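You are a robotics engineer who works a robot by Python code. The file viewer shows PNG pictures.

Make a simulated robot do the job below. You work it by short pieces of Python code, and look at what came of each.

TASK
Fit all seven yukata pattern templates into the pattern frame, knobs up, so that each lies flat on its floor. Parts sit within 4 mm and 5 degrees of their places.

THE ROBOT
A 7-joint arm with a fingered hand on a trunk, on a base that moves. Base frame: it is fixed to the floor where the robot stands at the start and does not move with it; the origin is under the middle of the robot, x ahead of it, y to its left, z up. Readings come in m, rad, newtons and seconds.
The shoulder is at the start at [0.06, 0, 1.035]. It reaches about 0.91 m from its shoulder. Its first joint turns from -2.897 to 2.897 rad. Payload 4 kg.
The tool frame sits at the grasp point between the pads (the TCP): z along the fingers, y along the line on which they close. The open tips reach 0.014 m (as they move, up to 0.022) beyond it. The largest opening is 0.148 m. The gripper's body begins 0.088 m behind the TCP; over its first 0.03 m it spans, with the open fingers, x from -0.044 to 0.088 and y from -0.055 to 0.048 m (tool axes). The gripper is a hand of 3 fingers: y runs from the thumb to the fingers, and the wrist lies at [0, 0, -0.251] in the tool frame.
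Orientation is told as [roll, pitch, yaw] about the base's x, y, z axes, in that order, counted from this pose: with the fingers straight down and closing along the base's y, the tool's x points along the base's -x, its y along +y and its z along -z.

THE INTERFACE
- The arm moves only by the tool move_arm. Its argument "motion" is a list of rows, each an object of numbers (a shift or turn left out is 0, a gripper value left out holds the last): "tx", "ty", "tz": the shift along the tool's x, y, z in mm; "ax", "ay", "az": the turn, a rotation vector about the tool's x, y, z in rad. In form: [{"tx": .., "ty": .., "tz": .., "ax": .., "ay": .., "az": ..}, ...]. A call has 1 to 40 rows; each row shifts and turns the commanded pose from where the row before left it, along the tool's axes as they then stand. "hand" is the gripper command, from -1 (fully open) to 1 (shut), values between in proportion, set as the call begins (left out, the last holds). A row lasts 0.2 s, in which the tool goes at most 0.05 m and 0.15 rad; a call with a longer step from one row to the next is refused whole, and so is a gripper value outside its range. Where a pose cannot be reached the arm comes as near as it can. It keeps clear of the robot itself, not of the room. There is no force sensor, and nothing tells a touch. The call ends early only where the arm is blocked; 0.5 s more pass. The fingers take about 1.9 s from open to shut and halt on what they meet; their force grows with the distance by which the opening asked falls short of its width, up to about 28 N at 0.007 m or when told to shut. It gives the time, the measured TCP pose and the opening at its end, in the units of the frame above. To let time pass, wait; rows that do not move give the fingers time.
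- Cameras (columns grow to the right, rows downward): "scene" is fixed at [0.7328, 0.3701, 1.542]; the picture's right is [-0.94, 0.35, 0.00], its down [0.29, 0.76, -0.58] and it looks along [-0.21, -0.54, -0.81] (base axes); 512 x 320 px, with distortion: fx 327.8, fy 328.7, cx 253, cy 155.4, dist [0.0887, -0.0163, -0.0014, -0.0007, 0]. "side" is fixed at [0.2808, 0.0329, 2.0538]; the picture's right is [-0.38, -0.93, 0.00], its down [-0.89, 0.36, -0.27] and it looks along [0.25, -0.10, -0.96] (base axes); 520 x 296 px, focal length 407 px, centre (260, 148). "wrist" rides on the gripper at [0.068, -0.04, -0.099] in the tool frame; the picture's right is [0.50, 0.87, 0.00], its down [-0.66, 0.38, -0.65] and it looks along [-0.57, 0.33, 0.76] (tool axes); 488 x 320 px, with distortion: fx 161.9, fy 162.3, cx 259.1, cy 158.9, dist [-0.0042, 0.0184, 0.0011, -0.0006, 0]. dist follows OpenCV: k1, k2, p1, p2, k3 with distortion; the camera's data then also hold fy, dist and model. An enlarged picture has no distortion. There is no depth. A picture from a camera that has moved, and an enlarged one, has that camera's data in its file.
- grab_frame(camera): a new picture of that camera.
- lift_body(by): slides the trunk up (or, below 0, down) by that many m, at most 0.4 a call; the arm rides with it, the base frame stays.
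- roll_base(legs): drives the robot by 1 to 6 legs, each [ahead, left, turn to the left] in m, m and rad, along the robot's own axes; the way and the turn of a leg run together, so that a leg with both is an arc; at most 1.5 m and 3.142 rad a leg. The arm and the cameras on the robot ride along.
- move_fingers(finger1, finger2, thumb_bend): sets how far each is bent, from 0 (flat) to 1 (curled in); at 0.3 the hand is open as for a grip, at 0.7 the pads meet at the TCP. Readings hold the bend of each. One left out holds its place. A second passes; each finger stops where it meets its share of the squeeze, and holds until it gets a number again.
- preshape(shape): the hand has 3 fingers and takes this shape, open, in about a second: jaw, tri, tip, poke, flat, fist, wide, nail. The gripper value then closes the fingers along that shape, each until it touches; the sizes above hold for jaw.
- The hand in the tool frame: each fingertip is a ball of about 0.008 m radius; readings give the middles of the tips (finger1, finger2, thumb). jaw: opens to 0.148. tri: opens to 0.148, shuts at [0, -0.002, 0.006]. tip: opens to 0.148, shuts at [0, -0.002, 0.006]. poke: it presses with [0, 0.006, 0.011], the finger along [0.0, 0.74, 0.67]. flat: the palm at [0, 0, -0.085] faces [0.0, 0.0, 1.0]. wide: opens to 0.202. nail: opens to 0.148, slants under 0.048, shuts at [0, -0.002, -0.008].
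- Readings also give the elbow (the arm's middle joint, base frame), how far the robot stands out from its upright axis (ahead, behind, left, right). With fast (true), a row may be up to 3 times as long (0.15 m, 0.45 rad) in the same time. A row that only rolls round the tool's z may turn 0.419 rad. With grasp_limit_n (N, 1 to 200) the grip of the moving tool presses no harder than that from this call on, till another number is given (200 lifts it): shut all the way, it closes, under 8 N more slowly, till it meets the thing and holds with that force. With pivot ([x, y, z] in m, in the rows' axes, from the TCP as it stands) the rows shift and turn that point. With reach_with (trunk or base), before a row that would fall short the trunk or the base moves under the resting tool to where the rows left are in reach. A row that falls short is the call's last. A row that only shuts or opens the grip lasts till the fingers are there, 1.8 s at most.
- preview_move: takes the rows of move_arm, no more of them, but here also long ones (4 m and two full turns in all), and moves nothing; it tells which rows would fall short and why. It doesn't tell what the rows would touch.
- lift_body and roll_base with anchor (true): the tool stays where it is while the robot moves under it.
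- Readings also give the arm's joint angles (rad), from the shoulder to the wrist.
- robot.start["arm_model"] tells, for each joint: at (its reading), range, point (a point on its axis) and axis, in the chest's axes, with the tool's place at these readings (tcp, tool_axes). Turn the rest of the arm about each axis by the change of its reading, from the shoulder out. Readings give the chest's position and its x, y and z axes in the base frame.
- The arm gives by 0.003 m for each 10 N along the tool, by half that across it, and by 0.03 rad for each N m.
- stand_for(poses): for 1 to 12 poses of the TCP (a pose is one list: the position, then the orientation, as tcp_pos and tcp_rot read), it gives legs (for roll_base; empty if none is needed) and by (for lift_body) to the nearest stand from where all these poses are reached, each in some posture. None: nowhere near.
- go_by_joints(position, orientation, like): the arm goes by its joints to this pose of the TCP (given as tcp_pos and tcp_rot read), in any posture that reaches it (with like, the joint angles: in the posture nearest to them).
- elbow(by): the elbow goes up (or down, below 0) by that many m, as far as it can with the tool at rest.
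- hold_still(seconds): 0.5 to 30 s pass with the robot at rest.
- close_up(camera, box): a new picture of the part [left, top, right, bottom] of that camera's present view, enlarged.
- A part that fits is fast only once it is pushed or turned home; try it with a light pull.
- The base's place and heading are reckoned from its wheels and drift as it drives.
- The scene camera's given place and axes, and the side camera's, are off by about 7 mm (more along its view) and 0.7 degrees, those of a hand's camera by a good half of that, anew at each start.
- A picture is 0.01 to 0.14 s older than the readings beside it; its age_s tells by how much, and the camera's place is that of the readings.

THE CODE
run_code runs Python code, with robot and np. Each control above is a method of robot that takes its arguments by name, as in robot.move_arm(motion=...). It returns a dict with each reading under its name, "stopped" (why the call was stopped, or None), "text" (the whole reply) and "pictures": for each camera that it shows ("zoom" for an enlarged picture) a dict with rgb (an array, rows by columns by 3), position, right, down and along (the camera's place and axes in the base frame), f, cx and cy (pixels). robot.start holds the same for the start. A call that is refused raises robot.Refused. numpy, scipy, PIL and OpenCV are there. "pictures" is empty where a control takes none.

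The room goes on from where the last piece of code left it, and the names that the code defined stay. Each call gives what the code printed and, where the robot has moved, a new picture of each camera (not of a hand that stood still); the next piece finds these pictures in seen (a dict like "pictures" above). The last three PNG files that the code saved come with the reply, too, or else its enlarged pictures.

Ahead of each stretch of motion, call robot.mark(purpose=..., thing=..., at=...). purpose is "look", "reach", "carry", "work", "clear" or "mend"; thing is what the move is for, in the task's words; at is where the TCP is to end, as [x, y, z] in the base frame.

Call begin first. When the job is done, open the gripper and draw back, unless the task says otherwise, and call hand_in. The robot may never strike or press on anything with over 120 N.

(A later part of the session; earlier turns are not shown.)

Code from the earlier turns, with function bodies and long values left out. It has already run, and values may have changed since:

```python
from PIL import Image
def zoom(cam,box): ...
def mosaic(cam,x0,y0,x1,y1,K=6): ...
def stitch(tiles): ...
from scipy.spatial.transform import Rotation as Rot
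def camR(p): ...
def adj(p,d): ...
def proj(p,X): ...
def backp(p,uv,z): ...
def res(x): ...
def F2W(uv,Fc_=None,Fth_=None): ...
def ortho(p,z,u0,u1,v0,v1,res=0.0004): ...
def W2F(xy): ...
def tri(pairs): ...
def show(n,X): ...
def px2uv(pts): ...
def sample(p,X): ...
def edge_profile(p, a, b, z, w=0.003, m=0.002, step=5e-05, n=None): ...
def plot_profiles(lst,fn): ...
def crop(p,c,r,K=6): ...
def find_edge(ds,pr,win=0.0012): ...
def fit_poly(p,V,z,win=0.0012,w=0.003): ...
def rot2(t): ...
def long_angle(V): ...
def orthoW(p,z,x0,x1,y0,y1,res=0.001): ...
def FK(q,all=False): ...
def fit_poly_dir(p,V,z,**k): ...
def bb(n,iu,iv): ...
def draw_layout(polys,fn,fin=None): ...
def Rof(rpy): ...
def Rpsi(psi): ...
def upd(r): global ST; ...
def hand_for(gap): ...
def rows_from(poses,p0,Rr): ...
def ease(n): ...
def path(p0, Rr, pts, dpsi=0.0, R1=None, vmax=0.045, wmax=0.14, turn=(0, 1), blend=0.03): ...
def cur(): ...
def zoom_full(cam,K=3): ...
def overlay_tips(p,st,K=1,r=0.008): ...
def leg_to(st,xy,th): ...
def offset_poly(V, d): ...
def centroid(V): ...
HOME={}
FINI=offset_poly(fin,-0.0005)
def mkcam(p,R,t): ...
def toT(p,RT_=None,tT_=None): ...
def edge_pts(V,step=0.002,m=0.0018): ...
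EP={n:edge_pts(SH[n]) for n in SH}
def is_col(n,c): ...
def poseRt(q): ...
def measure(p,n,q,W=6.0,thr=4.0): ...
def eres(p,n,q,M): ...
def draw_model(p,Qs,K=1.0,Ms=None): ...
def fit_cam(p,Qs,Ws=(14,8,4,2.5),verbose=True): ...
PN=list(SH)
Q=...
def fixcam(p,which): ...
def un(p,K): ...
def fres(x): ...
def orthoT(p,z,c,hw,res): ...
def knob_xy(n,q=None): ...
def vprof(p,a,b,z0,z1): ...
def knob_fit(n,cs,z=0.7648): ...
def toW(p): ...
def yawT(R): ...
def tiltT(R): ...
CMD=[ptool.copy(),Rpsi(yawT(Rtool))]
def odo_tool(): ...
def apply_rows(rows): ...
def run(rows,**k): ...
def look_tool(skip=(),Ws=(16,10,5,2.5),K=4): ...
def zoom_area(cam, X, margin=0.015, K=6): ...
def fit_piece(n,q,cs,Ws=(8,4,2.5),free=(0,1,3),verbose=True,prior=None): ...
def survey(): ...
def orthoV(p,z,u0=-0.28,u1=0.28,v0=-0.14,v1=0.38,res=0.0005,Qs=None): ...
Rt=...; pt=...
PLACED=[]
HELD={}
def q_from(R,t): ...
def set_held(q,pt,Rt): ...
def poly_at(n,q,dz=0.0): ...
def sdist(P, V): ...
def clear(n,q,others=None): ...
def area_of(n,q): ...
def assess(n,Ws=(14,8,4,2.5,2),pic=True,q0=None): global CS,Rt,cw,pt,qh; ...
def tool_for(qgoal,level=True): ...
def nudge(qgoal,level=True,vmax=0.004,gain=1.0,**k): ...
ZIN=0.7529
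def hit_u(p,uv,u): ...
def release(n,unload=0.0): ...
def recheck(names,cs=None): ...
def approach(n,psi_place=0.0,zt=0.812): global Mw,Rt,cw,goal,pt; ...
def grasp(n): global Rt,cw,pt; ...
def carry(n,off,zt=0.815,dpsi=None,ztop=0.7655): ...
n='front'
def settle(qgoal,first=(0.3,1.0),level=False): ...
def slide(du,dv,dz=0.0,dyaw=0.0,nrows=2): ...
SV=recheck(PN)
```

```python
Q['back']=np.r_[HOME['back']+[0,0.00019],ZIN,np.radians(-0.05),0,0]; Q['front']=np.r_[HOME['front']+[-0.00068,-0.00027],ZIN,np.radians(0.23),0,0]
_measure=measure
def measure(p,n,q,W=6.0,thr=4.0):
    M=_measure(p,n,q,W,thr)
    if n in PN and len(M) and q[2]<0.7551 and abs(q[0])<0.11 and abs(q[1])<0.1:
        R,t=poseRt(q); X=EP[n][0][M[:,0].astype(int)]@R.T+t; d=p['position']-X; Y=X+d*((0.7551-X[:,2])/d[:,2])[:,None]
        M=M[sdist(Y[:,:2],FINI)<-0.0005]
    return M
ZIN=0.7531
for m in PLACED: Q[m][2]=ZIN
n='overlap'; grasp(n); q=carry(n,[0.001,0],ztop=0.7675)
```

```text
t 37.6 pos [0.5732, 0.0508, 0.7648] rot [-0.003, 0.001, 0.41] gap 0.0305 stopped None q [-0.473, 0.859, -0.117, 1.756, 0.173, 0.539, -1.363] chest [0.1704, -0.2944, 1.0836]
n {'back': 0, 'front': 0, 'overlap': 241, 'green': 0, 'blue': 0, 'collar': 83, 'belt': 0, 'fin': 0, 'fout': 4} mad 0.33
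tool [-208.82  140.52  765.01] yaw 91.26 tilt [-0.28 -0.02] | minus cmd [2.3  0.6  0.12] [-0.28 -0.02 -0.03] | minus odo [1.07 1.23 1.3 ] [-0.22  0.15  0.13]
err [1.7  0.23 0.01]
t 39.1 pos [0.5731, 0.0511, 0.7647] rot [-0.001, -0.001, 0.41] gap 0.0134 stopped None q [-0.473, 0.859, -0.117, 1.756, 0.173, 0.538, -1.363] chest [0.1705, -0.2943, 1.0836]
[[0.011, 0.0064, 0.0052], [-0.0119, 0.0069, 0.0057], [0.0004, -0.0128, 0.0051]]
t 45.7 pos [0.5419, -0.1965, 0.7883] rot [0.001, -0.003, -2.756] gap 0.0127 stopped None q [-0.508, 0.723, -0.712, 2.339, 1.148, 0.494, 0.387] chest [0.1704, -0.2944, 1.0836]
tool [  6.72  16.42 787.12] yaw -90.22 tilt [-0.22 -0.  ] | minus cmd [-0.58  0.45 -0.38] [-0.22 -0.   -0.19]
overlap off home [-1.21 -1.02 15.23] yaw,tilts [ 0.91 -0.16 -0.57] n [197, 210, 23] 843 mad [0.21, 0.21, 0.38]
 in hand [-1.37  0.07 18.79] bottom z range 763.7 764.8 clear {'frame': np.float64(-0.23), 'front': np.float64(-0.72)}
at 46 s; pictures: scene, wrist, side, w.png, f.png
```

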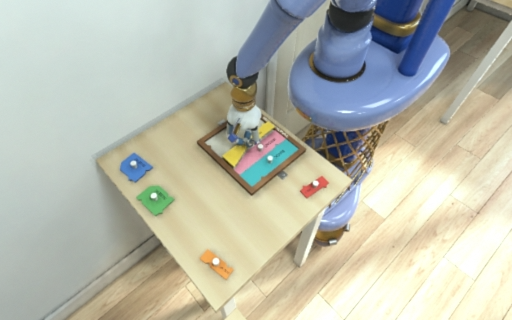

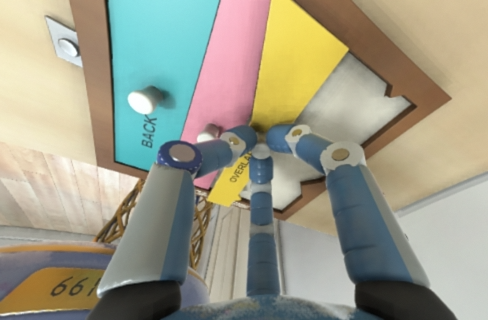

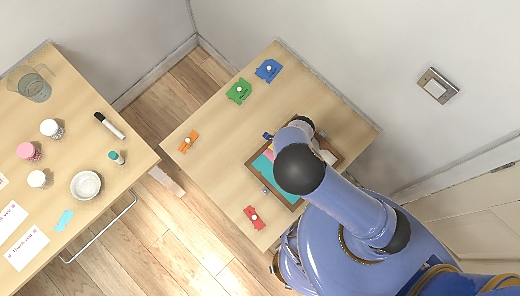

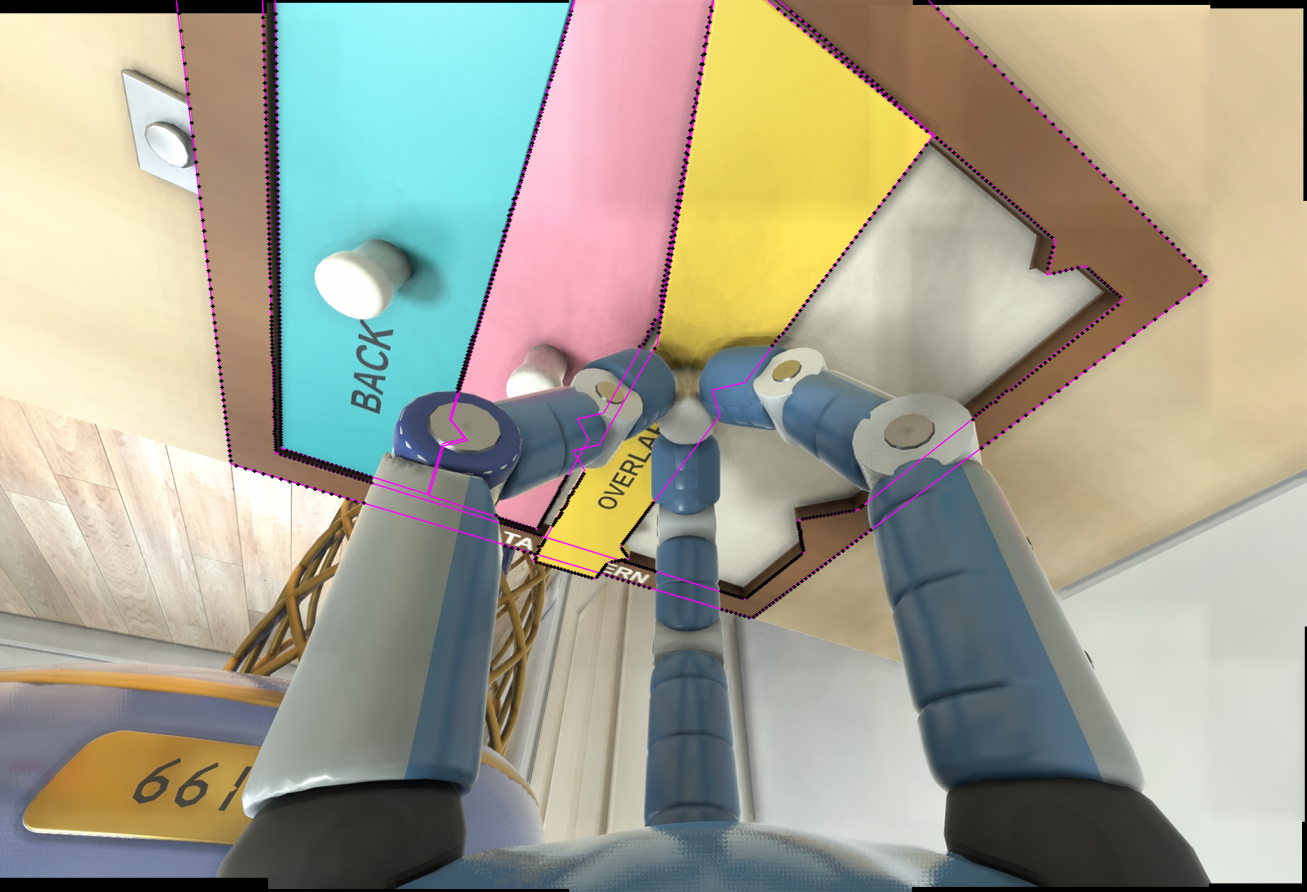

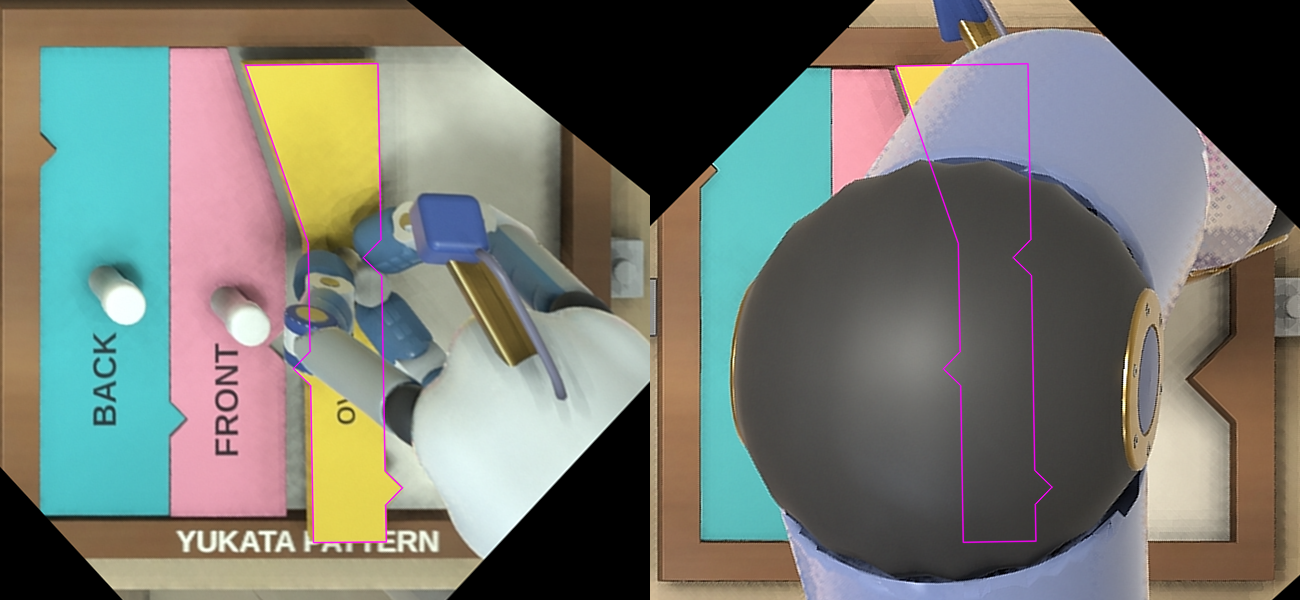

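```python
r=nudge(np.r_[HOME[n]+[-0.0003,-0.0001],0.7614,np.radians(0.05),0,0],level=False)
q=assess(n)
for m in PLACED: fit_piece(m,Q[m],[cw]+CS,Ws=(3,2))
```

```text
shift [ 0.94  0.92 -6.93] turn [ 0.    0.   -0.86]
t 46.3 pos [0.5419, -0.1974, 0.7824] rot [-0.001, -0.004, -2.763] gap 0.0127 stopped None q [-0.489, 0.74, -0.689, 2.332, 1.176, 0.483, 0.372] chest [0.1706, -0.2943, 1.0836]
tool [  7.11  17.66 780.37] yaw -90.69 tilt [-0.21  0.03] | minus cmd [-1.13  0.78 -0.2 ] [-0.21  0.03  0.2 ]
overlap off home [-0.85  0.23  8.44] yaw,tilts [ 0.44 -0.11 -0.67] n [200, 211, 19] 852 mad [0.21, 0.12, 0.27]
 in hand [-1.37  0.07 18.83] bottom z range 756.9 758.0 clear {'frame': np.float64(0.66), 'front': np.float64(0.75)}
back [-81.02   0.01 753.1 ] [-0.12  0.    0.  ] n [182, 160, 146] mad [0.2, 0.72, 0.16]
front [-31.78  -8.55 753.1 ] [0.11 0.   0.  ] n [159, 279, 54] mad [0.22, 0.4, 0.25]
at 46 s; pictures: scene, wrist, side, w.png, f.png
```

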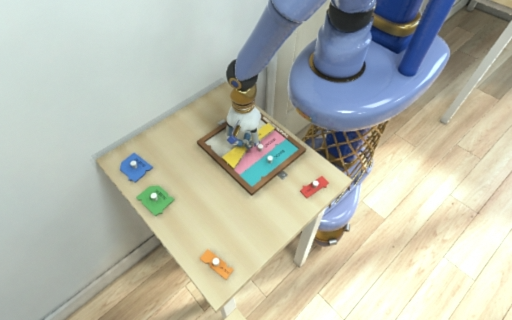

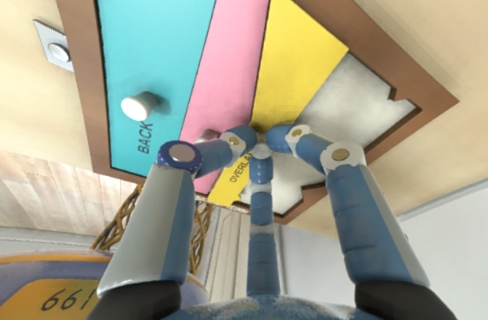

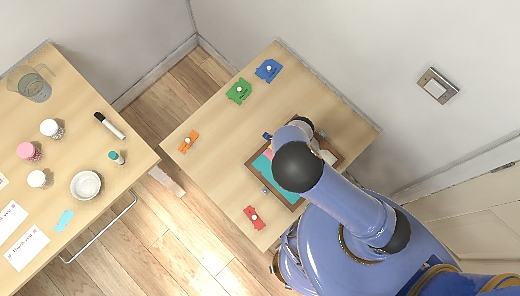

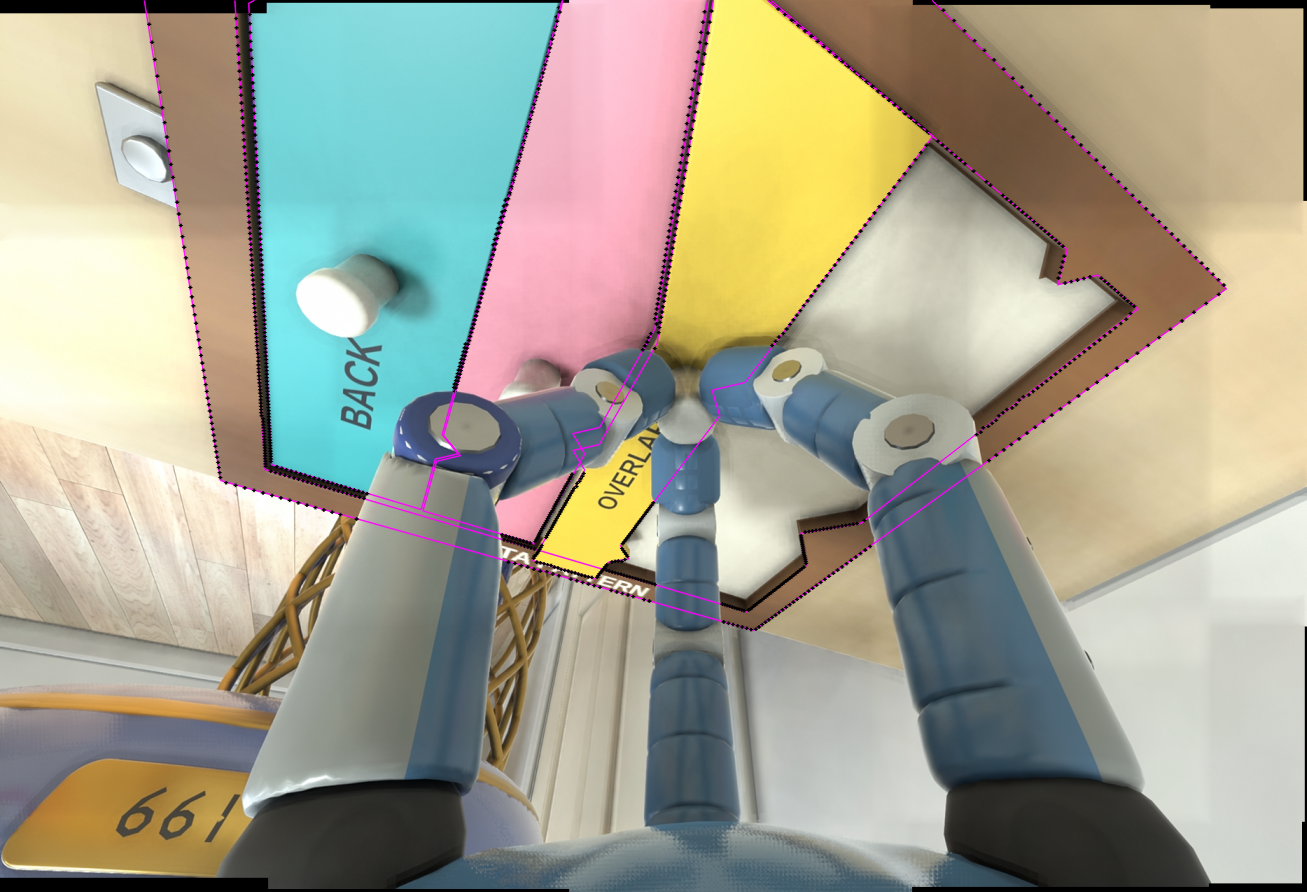

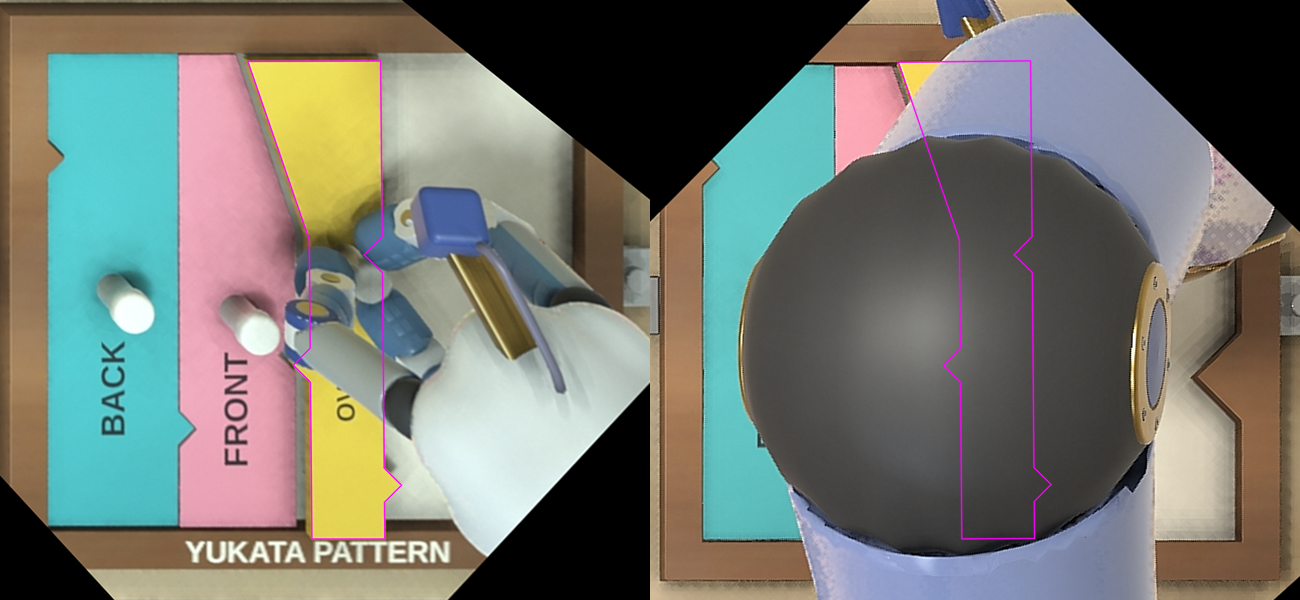

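```python
Q['front']=np.r_[HOME['front']+[-0.00075,-0.0005],ZIN,np.radians(0.13),0,0]; Q['back']=np.r_[HOME['back']+[0,0.00005],ZIN,np.radians(-0.1),0,0]
r=settle(np.r_[HOME[n]+[-0.0006,-0.0001],ZIN,np.radians(0.08),0,0],first=(1,1))
q=assess(n)
```

```text
shift [ 0.25 -0.33 -8.44] turn [ 0.    0.   -0.36]
t 47.8 pos [0.5428, -0.198, 0.7734] rot [0.001, -0.003, -2.772] gap 0.0123 stopped None q [-0.461, 0.759, -0.66, 2.328, 1.216, 0.466, 0.342] chest [0.1703, -0.2944, 1.0836]
tool [  8.28  16.79 772.06] yaw -91.2 tilt [-0.2   0.01] | minus cmd [-0.21  0.23 -0.07] [-0.2   0.01  0.05]
overlap off home [ 0.71 -0.93 -0.15] yaw,tilts [-0.06 -0.01  0.37] n [204, 215, 14] 860 mad [0.29, 0.16, 0.3]
 in hand [-1.65  0.47 19.11] bottom z range 748.8 749.2 clear {'frame': np.float64(0.05), 'front': np.float64(1.62)}
at 48 s; pictures: scene, wrist, side, w.png, f.png
```

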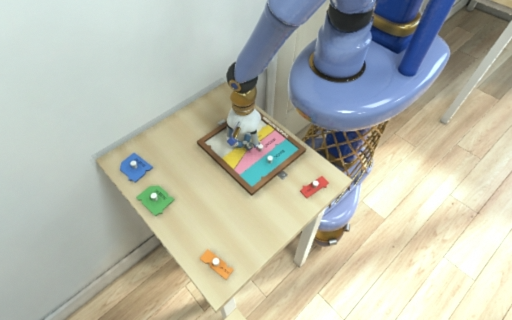

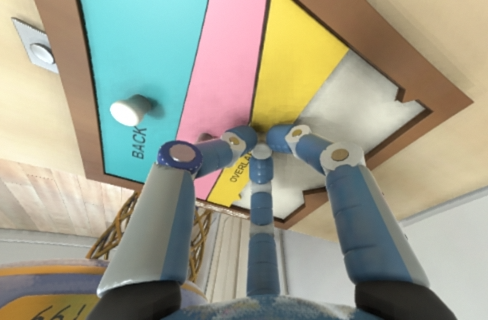

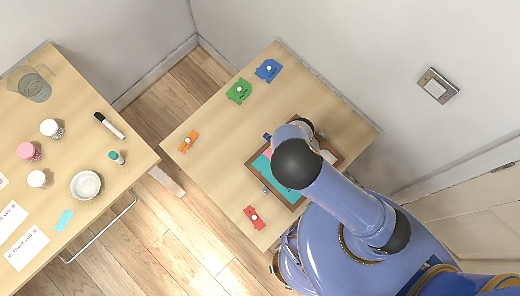

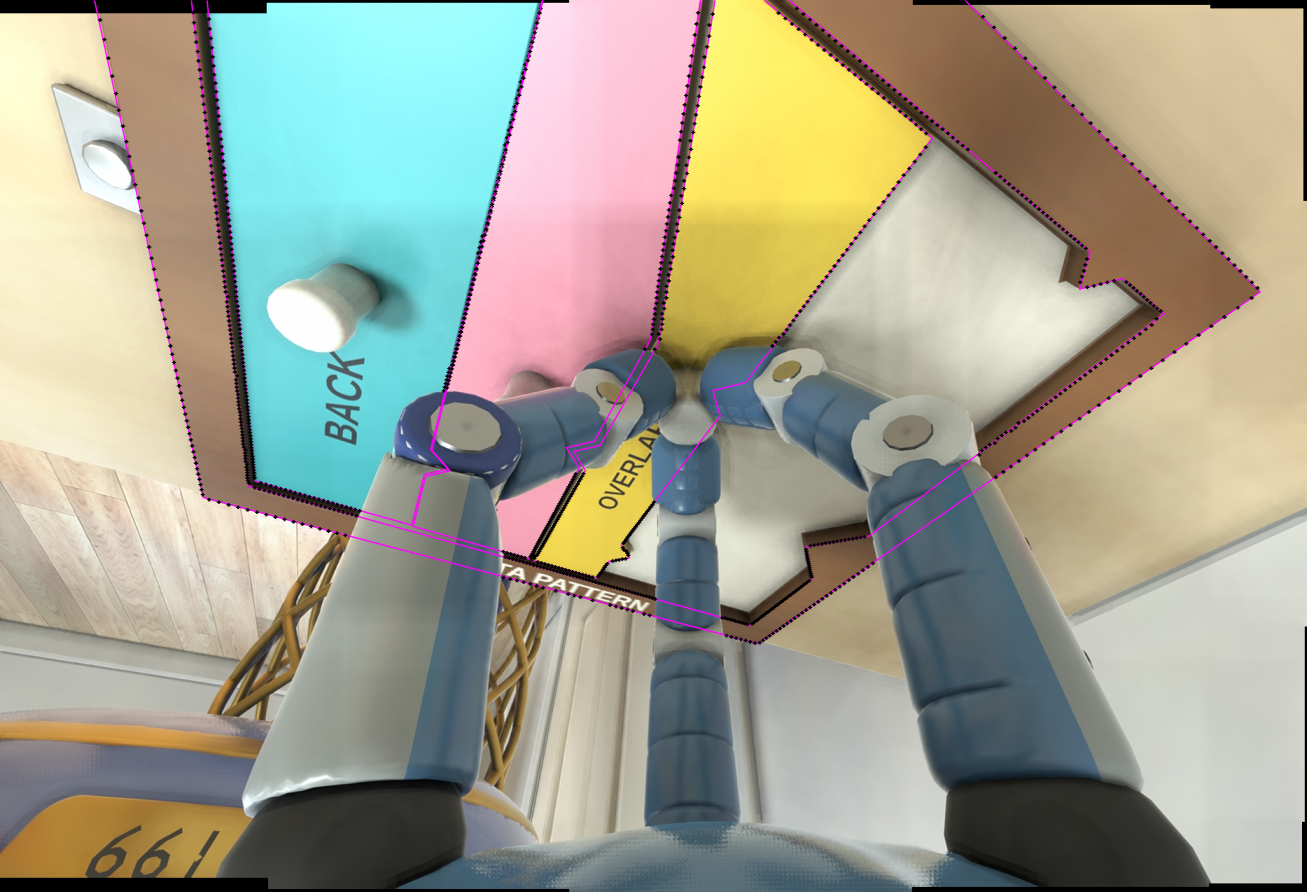

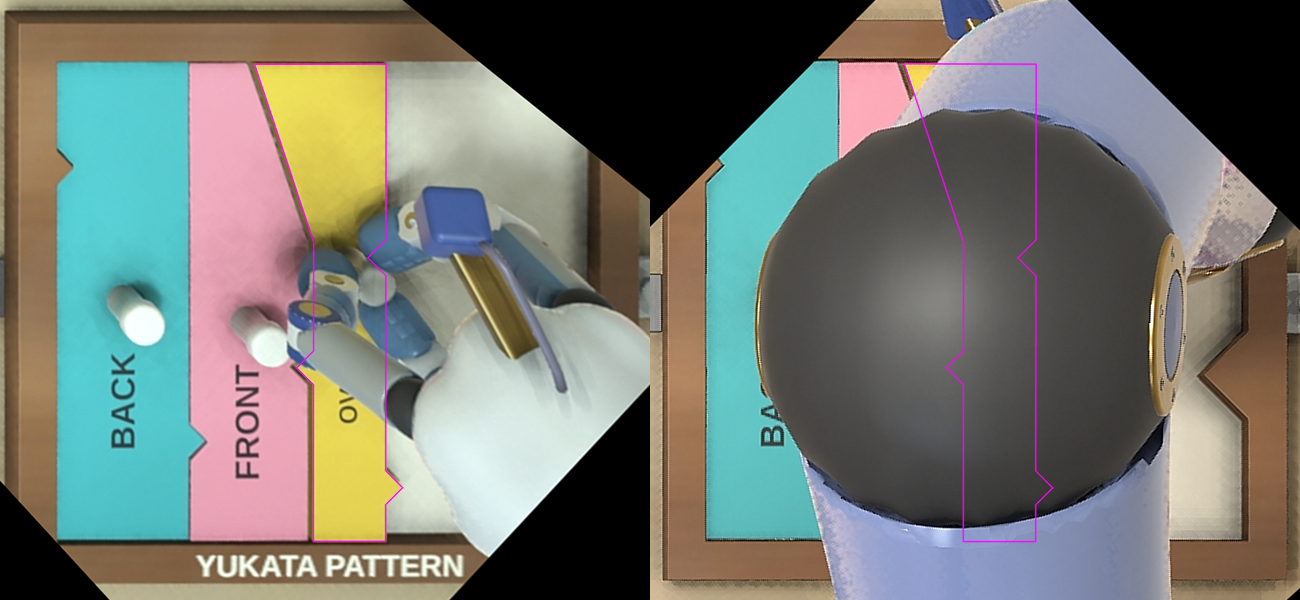

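```python
slide(-2.2,0.6,0.1,0.05,nrows=3)
q=assess(n)
for m in PLACED: fit_piece(m,Q[m],[cw]+CS,Ws=(3,2))
```

```text
t 48.7 pos [0.5421, -0.1968, 0.7737] rot [0.001, -0.003, -2.774] gap 0.0135 stopped None q [-0.466, 0.759, -0.66, 2.328, 1.215, 0.466, 0.351] chest [0.1704, -0.2944, 1.0836]
tool [  6.68  17.38 771.98] yaw -91.23 tilt [-0.22  0.02] | minus cmd [ 0.39  0.21 -0.25] [-0.22  0.02 -0.03]
overlap off home [-0.74 -0.36 -0.19] yaw,tilts [-0.21 -0.08  0.59] n [204, 180, 14] 847 mad [0.23, 0.13, 0.05]
 in hand [-1.65  0.62 19.08] bottom z range 748.6 749.2 clear {'frame': np.float64(0.58), 'front': np.float64(0.39)}
back [-81.04  -0.   753.1 ] [-0.11  0.    0.  ] n [169, 161, 143] mad [0.31, 0.72, 0.2]
front [-31.79  -8.51 753.1 ] [0.03 0.   0.  ] n [156, 263, 48] mad [0.13, 0.25, 0.24]
at 49 s; pictures: scene, wrist, side, w.png, f.png
```

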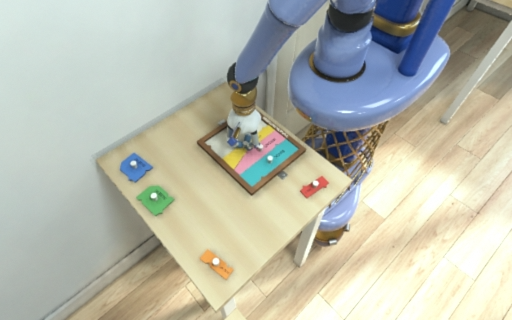

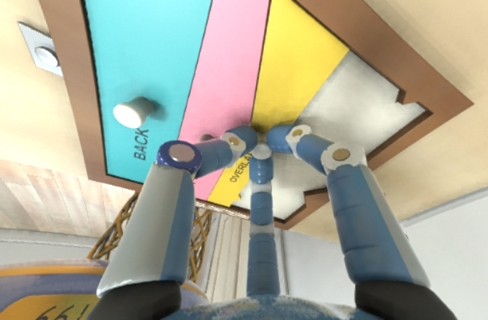

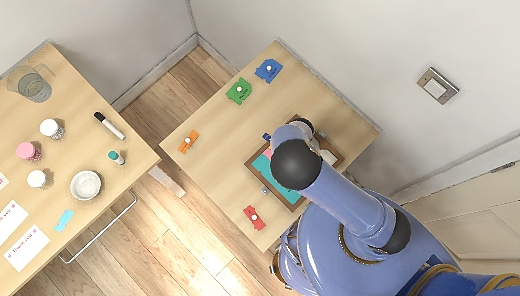

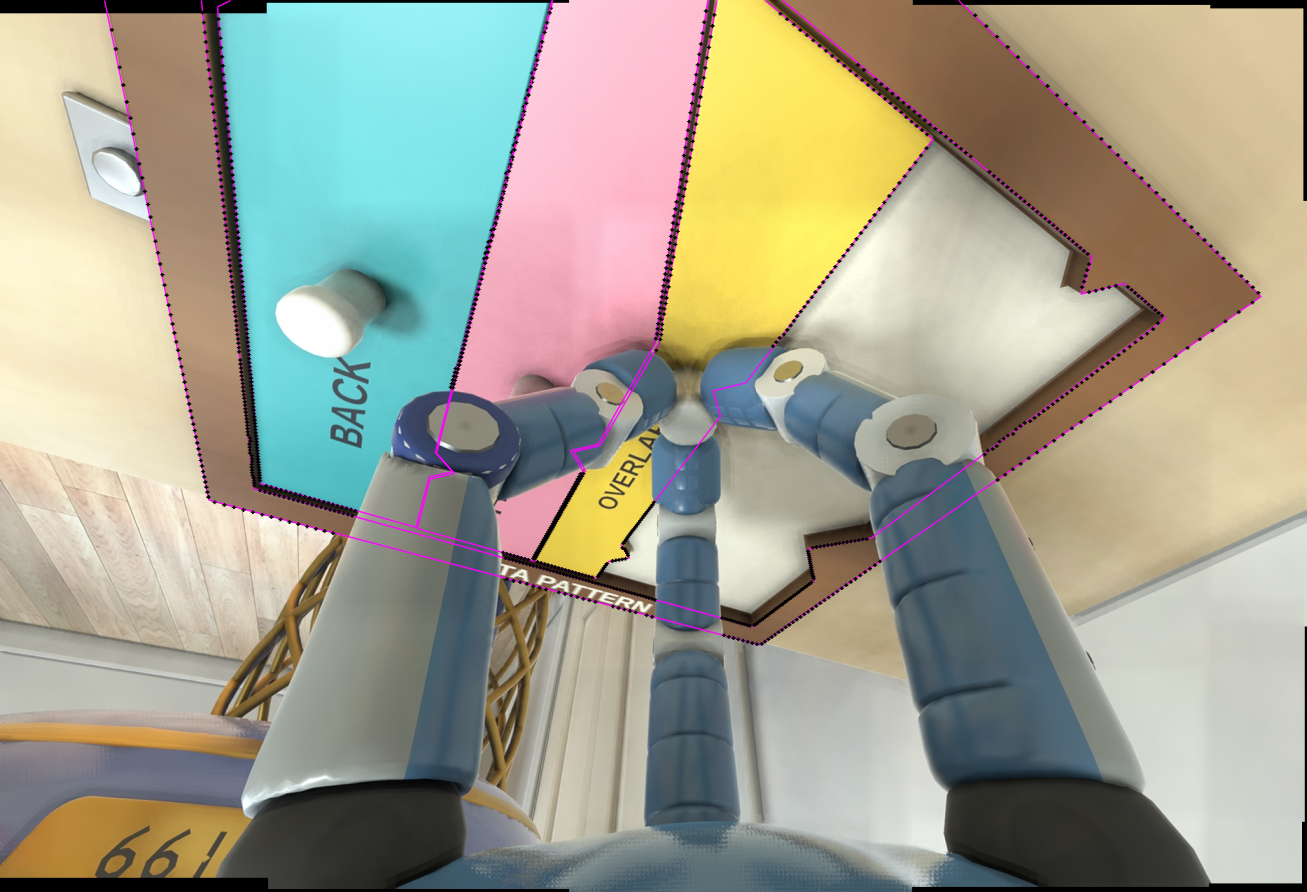

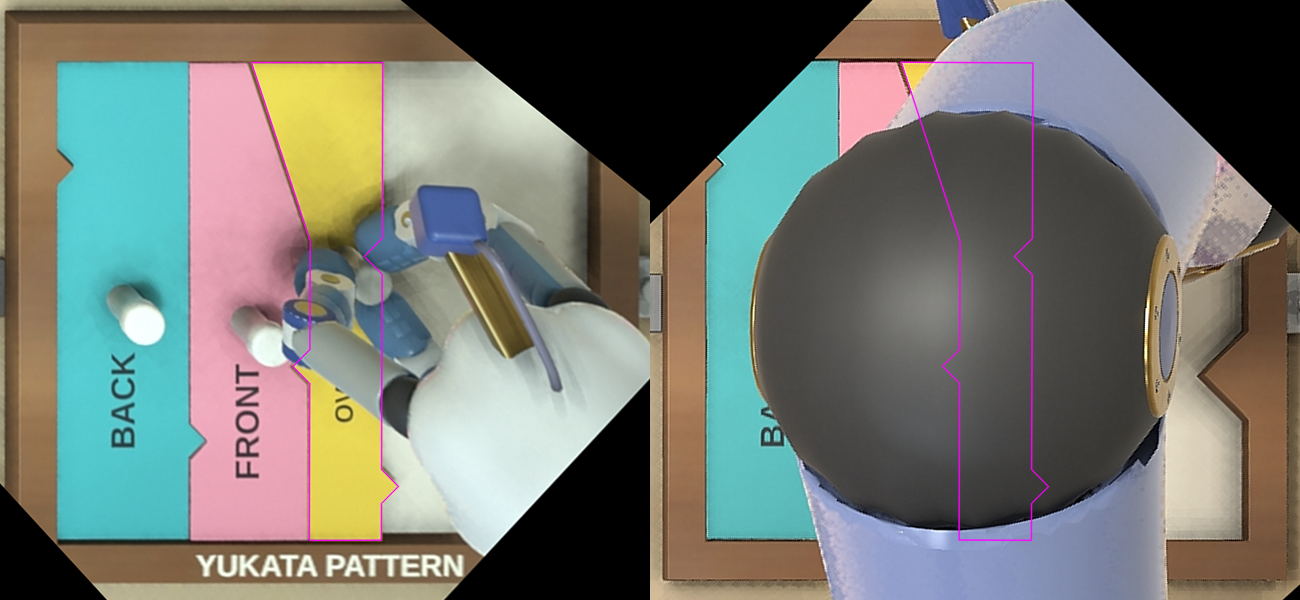

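```python
release('overlap')
for psi in (-90,-60,-120):
    ps=np.radians(psi); g1=np.r_[Q['blue'][:2],0.765]; g2=np.r_[HOME['blue'],0.773]
    poses=[(g1+[0,0,0.045],Rpsi(ps+Q['blue'][3])),(g1,Rpsi(ps+Q['blue'][3])),(g1+[0,0,0.05],Rpsi(ps+Q['blue'][3])),(g2+[0,0,0.04],Rpsi(ps)),(g2,Rpsi(ps))]
    r=robot.preview_move(motion=rows_from(poses,CMD[0],CMD[1])); print(psi,r['text'],[k for k in r])
recheck(PN);
```

```text
t 51.2 pos [0.5416, -0.1971, 0.8013] rot [0.001, -0.002, -2.772] gap 0.0296 stopped None q [-0.541, 0.693, -0.756, 2.342, 1.087, 0.518, 0.457] chest [0.1706, -0.2943, 1.0836]
-90 every row is in reach
fingertips at the last pose, as now bent (base frame): [[0.512, -0.284, 0.768], [0.475, -0.299, 0.768], [0.48, -0.259, 0.768]] ['stopped', 'text', 'every row is in reach', 'fingertips at the last pose, as now bent (base frame)', 'pictures']
-60 every row is in reach
fingertips at the last pose, as now bent (base frame): [[0.511, -0.272, 0.768], [0.486, -0.304, 0.768], [0.471, -0.266, 0.768]] ['stopped', 'text', 'every row is in reach', 'fingertips at the last pose, as now bent (base frame)', 'pictures']
-120 every row is in reach
fingertips at the last pose, as now bent (base frame): [[0.507, -0.295, 0.768], [0.467, -0.29, 0.768], [0.492, -0.258, 0.768]] ['stopped', 'text', 'every row is in reach', 'fingertips at the last pose, as now bent (base frame)', 'pictures']
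  back n [95, 163] moved [-0.69  0.11] 0.11 | off home [-0.69  0.16] 0.01 {'frame': np.float64(0.29), 'front': np.float64(0.52)}
  front n [74, 292] moved [-0.03  0.11] -0.07 | off home [-0.78 -0.39] 0.06 {'frame': np.float64(0.59), 'back': np.float64(0.56), 'overlap': np.float64(0.54)}
  overlap n [36, 223] moved [-0.2   0.45] 0.05 | off home [-0.93  0.09] -0.16 {'frame': np.float64(0.81), 'front': np.float64(0.44)}
  green n [177, 177] moved [-0. -0.] 0.0
  blue n [179, 179] moved [ 0. -0.] 0.0
  collar n [133, 138] moved [ 0.   -0.01] -0.02
  belt n [139, 132] moved [-0.    0.01] 0.0
at 51 s; pictures: scene, wrist, side, 984_zoom.png, 985_zoom.png, 986_zoom.png
```

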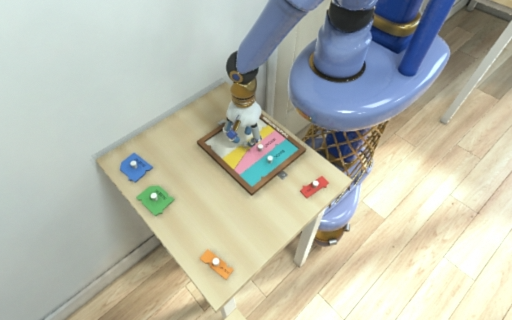

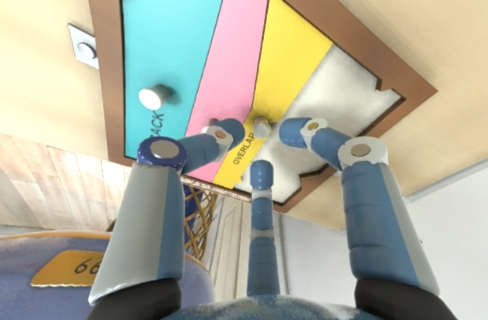

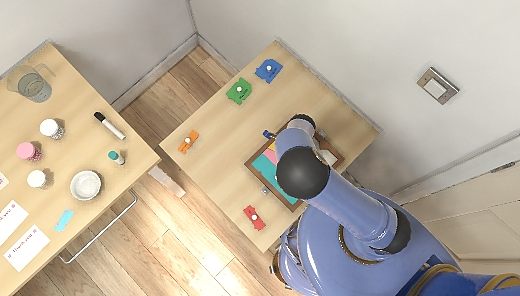

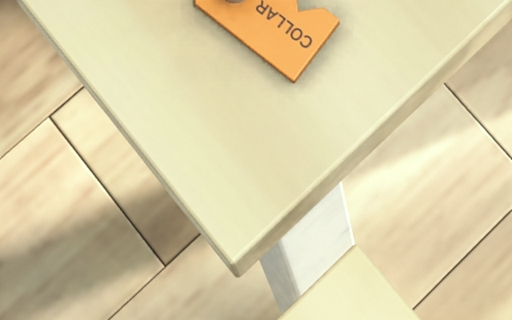

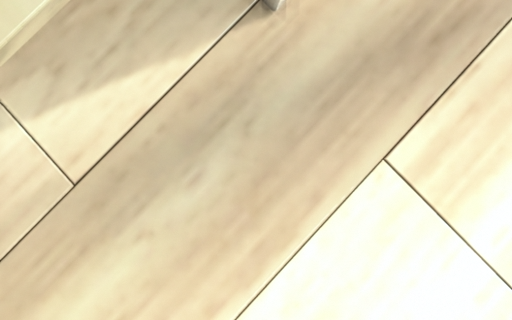

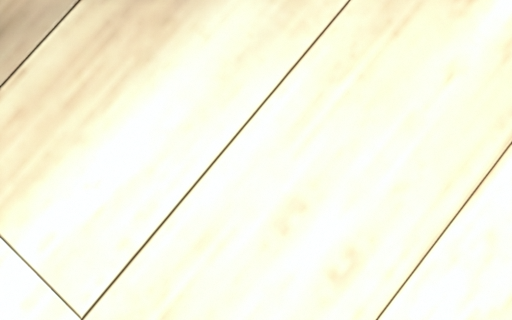

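```python
def refit_placed(cs):
    for m in PLACED:
        q,Ms=fit_piece(m,Q[m],cs,Ws=(3,2),verbose=False); Q[m]=q
    for m in PLACED: print(' ',m,'off home',((Q[m][:2]-HOME[m])*1000).round(2),np.degrees(Q[m][3]).round(2),{k:float(v) for k,v in clear(m,Q[m]).items()})
FRAME=np.array([(u,v,0.753) for u in(-0.115,0.115) for v in(-0.1,0.1)])
cw,Mw,pt,Rt=look_tool(); refit_placed([cw,zoom_area('scene',FRAME,0.005),zoom_area('side',FRAME,0.005)])
approach('blue',psi_place=np.radians(-90))
SV=recheck(['blue','green','collar','belt'])
Image.fromarray(np.hstack([orthoV(k,ZIN,-0.13,0.13,-0.12,0.12,0.0004) for k in SV])).save('f.png')
```

```text
n {'back': 149, 'front': 194, 'overlap': 263, 'green': 0, 'blue': 0, 'collar': 0, 'belt': 0, 'fin': 361, 'fout': 177} mad 0.53
tool [  6.7   17.6  800.11] yaw -91.25 tilt [-0.26  0.11] | minus cmd [ 0.41  0.44 -0.11] [-0.26  0.11 -0.05] | minus odo [-0.97  1.28 -0.09] [-0.15  0.16 -0.07]
  back off home [-0.5   0.11] 0.02 {'frame': 0.46, 'front': 0.3}
  front off home [-0.86 -0.46] -0.03 {'frame': 0.53, 'back': 0.3, 'overlap': 0.46}
  overlap off home [-0.98 -0.01] -0.18 {'frame': 0.89, 'front': 0.46}
t 53.7 pos [0.8623, -0.248, 0.7869] rot [0.005, -0.005, -2.612] gap 0.0296 stopped None q [0.056, 1.367, -0.792, 0.791, 0.833, 1.218, 0.787] chest [0.1705, -0.2944, 1.0838]
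n {'back': 0, 'front': 59, 'overlap': 197, 'green': 71, 'blue': 132, 'collar': 0, 'belt': 0, 'fin': 169, 'fout': 53} mad 0.39
tool [176.64 294.26 785.31] yaw -81.99 tilt [-0.32 -0.22] | minus cmd [ 1.24 -0.1  -1.69] [-0.32 -0.22 -0.23] | minus odo [ 0.62  0.27 -0.5 ] [-0.07  0.1   0.02]
err [ 1.24 -0.1  20.31]
  blue n [49, 127] moved [-0.05 -0.02] -0.06
  green n [177, 177] moved [-0.01  0.  ] 0.0
  collar n [133, 138] moved [-0. -0.] 0.0
  belt n [139, 132] moved [0. 0.] -0.0
at 54 s; pictures: scene, wrist, side, w.png, f.png
```

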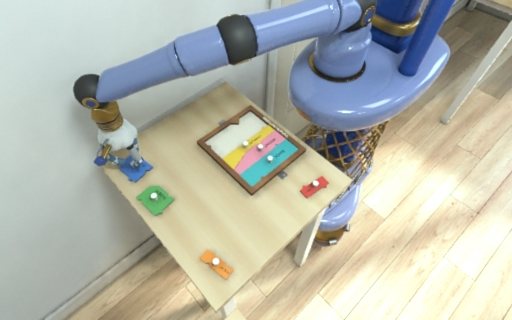

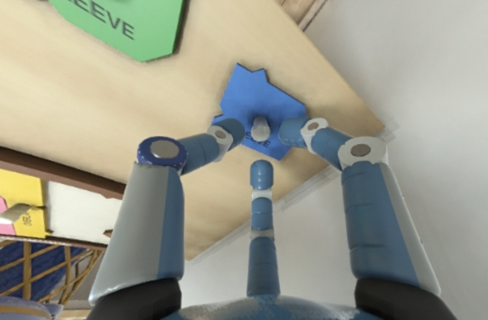

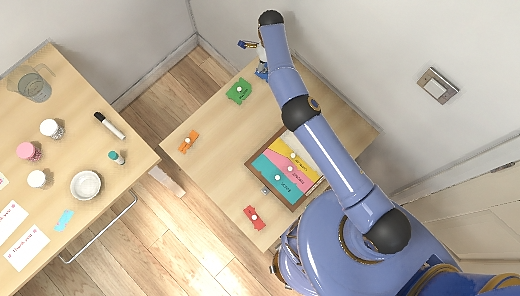

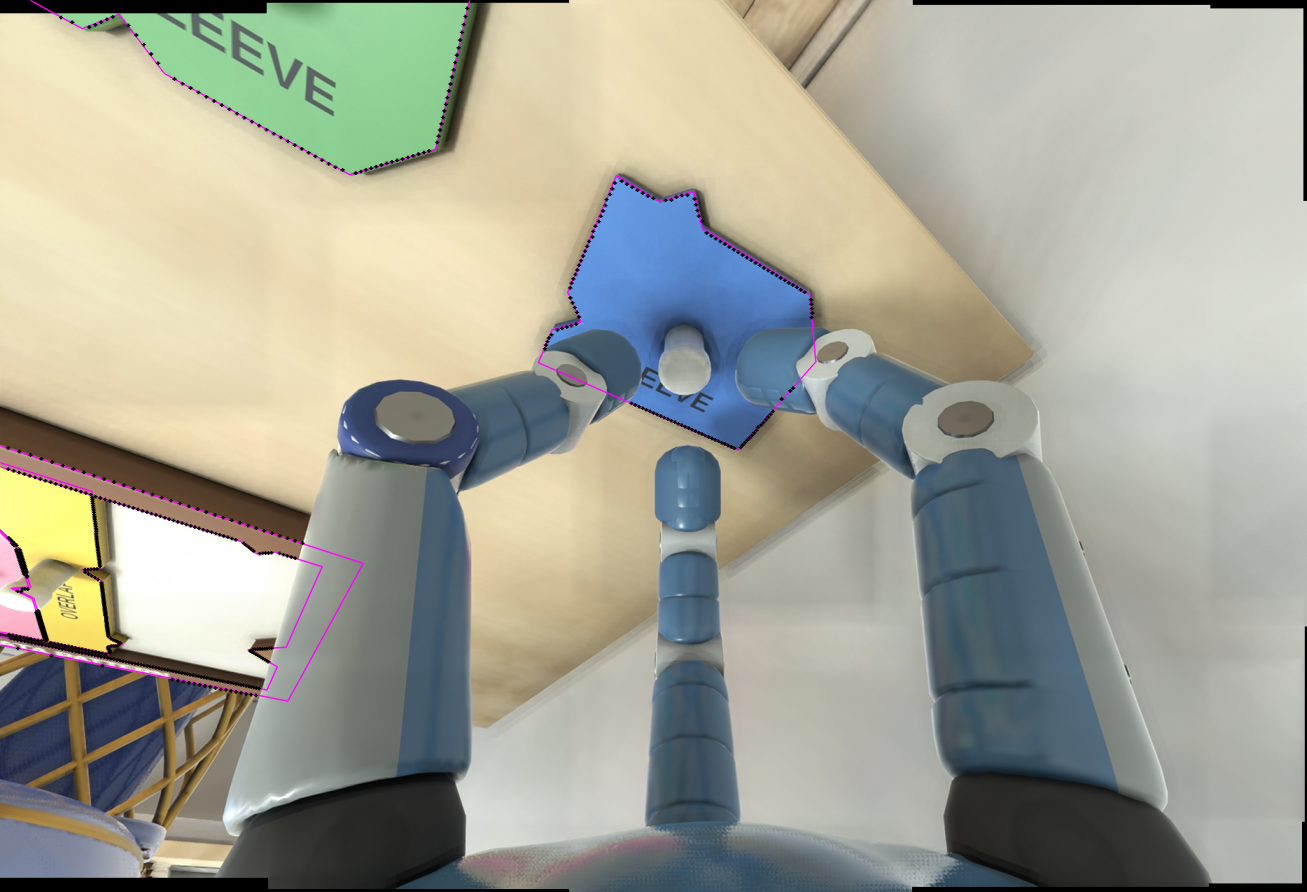

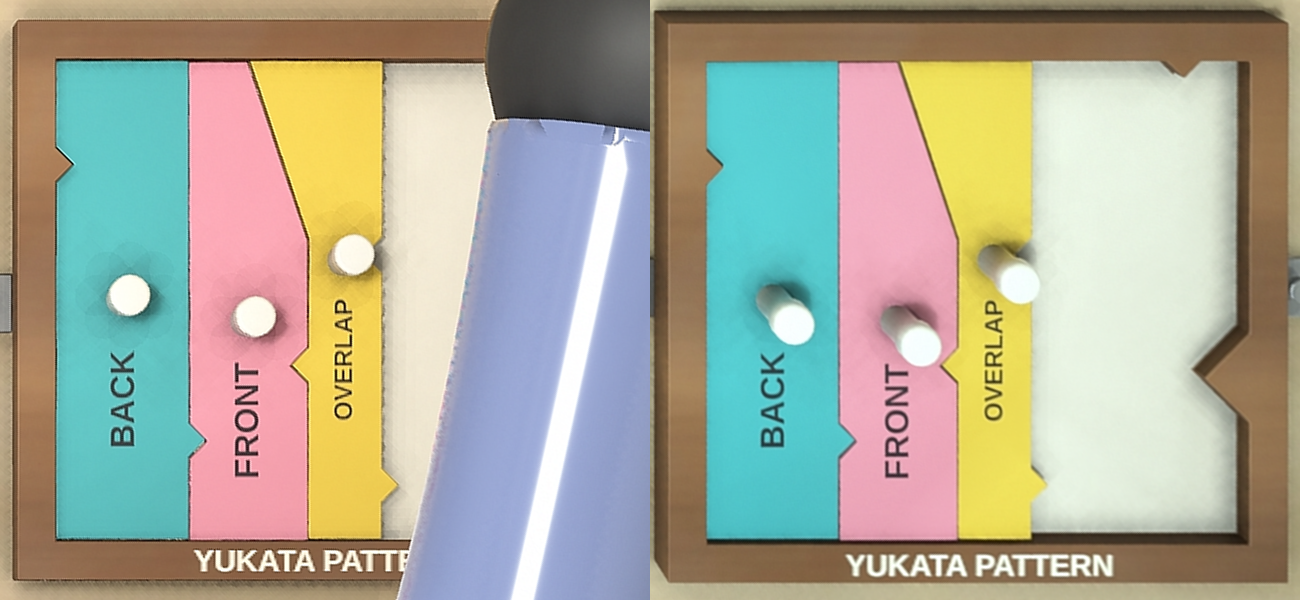

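```python
refit_placed(SV)
def best(n,rng=0.003):
    b=(-9,None)
    for du in np.arange(-rng,rng+1e-9,0.0001):
        for dv in np.arange(-rng,rng+1e-9,0.0001):
            c=min(clear(n,np.r_[HOME[n]+[du,dv],ZIN,0,0,0]).values())-20*np.hypot(du,dv)
            if c>b[0]: b=(c,np.array([du,dv]))
    print('best',(b[1]*1000).round(1),round(b[0],2)); return b[1]
n='blue'; B=best(n); grasp(n); q=carry(n,B,zt=0.82,ztop=0.766)
```

```text
back off home [-0.65  0.13] 0.03 {'frame': 0.29, 'front': 0.57}
  front off home [-0.8 -0.3] 0.06 {'frame': 0.68, 'back': 0.57, 'overlap': 0.44}
  overlap off home [-0.96  0.15] -0.16 {'frame': 0.74, 'front': 0.44}
best [-0.6  0.3] 1.2
t 54.4 pos [0.8634, -0.2478, 0.766] rot [0.005, -0.005, -2.614] gap 0.0296 stopped None q [0.065, 1.403, -0.78, 0.773, 0.836, 1.194, 0.792] chest [0.1707, -0.2944, 1.0838]
n {'back': 0, 'front': 0, 'overlap': 139, 'green': 63, 'blue': 107, 'collar': 0, 'belt': 0, 'fin': 192, 'fout': 49} mad 0.32
tool [176.87 294.17 764.57] yaw -82.0 tilt [-0.3  -0.27] | minus cmd [ 2.46 -0.28 -2.12] [-0.3  -0.27 -0.24] | minus odo [ 0.62 -0.91 -0.34] [-0.06  0.06  0.13]
err [ 1.47 -0.19 -0.43]
t 55.7 pos [0.8632, -0.2475, 0.7661] rot [0.005, -0.003, -2.612] gap 0.0102 stopped None q [0.065, 1.401, -0.78, 0.775, 0.836, 1.192, 0.792] chest [0.1705, -0.2944, 1.0838]
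[[0.012, 0.0067, 0.0063], [-0.0122, 0.007, 0.0045], [0.0001, -0.0104, 0.0061]]
t 59.7 pos [0.4876, -0.2802, 0.7867] rot [-0.001, -0.002, -2.749] gap 0.0112 stopped None q [-0.166, 0.618, -0.597, 2.546, 1.384, 0.337, -0.164] chest [0.1705, -0.2944, 1.0832]
tool [ 64.03 -64.63 784.23] yaw -90.01 tilt [-0.23  0.15] | minus cmd [-0.92 -0.43 -1.33] [-0.23  0.15 -0.07]
blue off home [ 2.61 -1.17 10.75] yaw,tilts [ 1.43 -1.4   0.85] n [108, 97, 58] 541 mad [0.47, 0.32, 0.6]
 in hand [-0.46  2.63 20.37] bottom z range 758.7 761.2 clear {'frame': np.float64(-2.35), 'overlap': np.float64(2.11)}
at 60 s; pictures: scene, wrist, side, w.png, f.png
```

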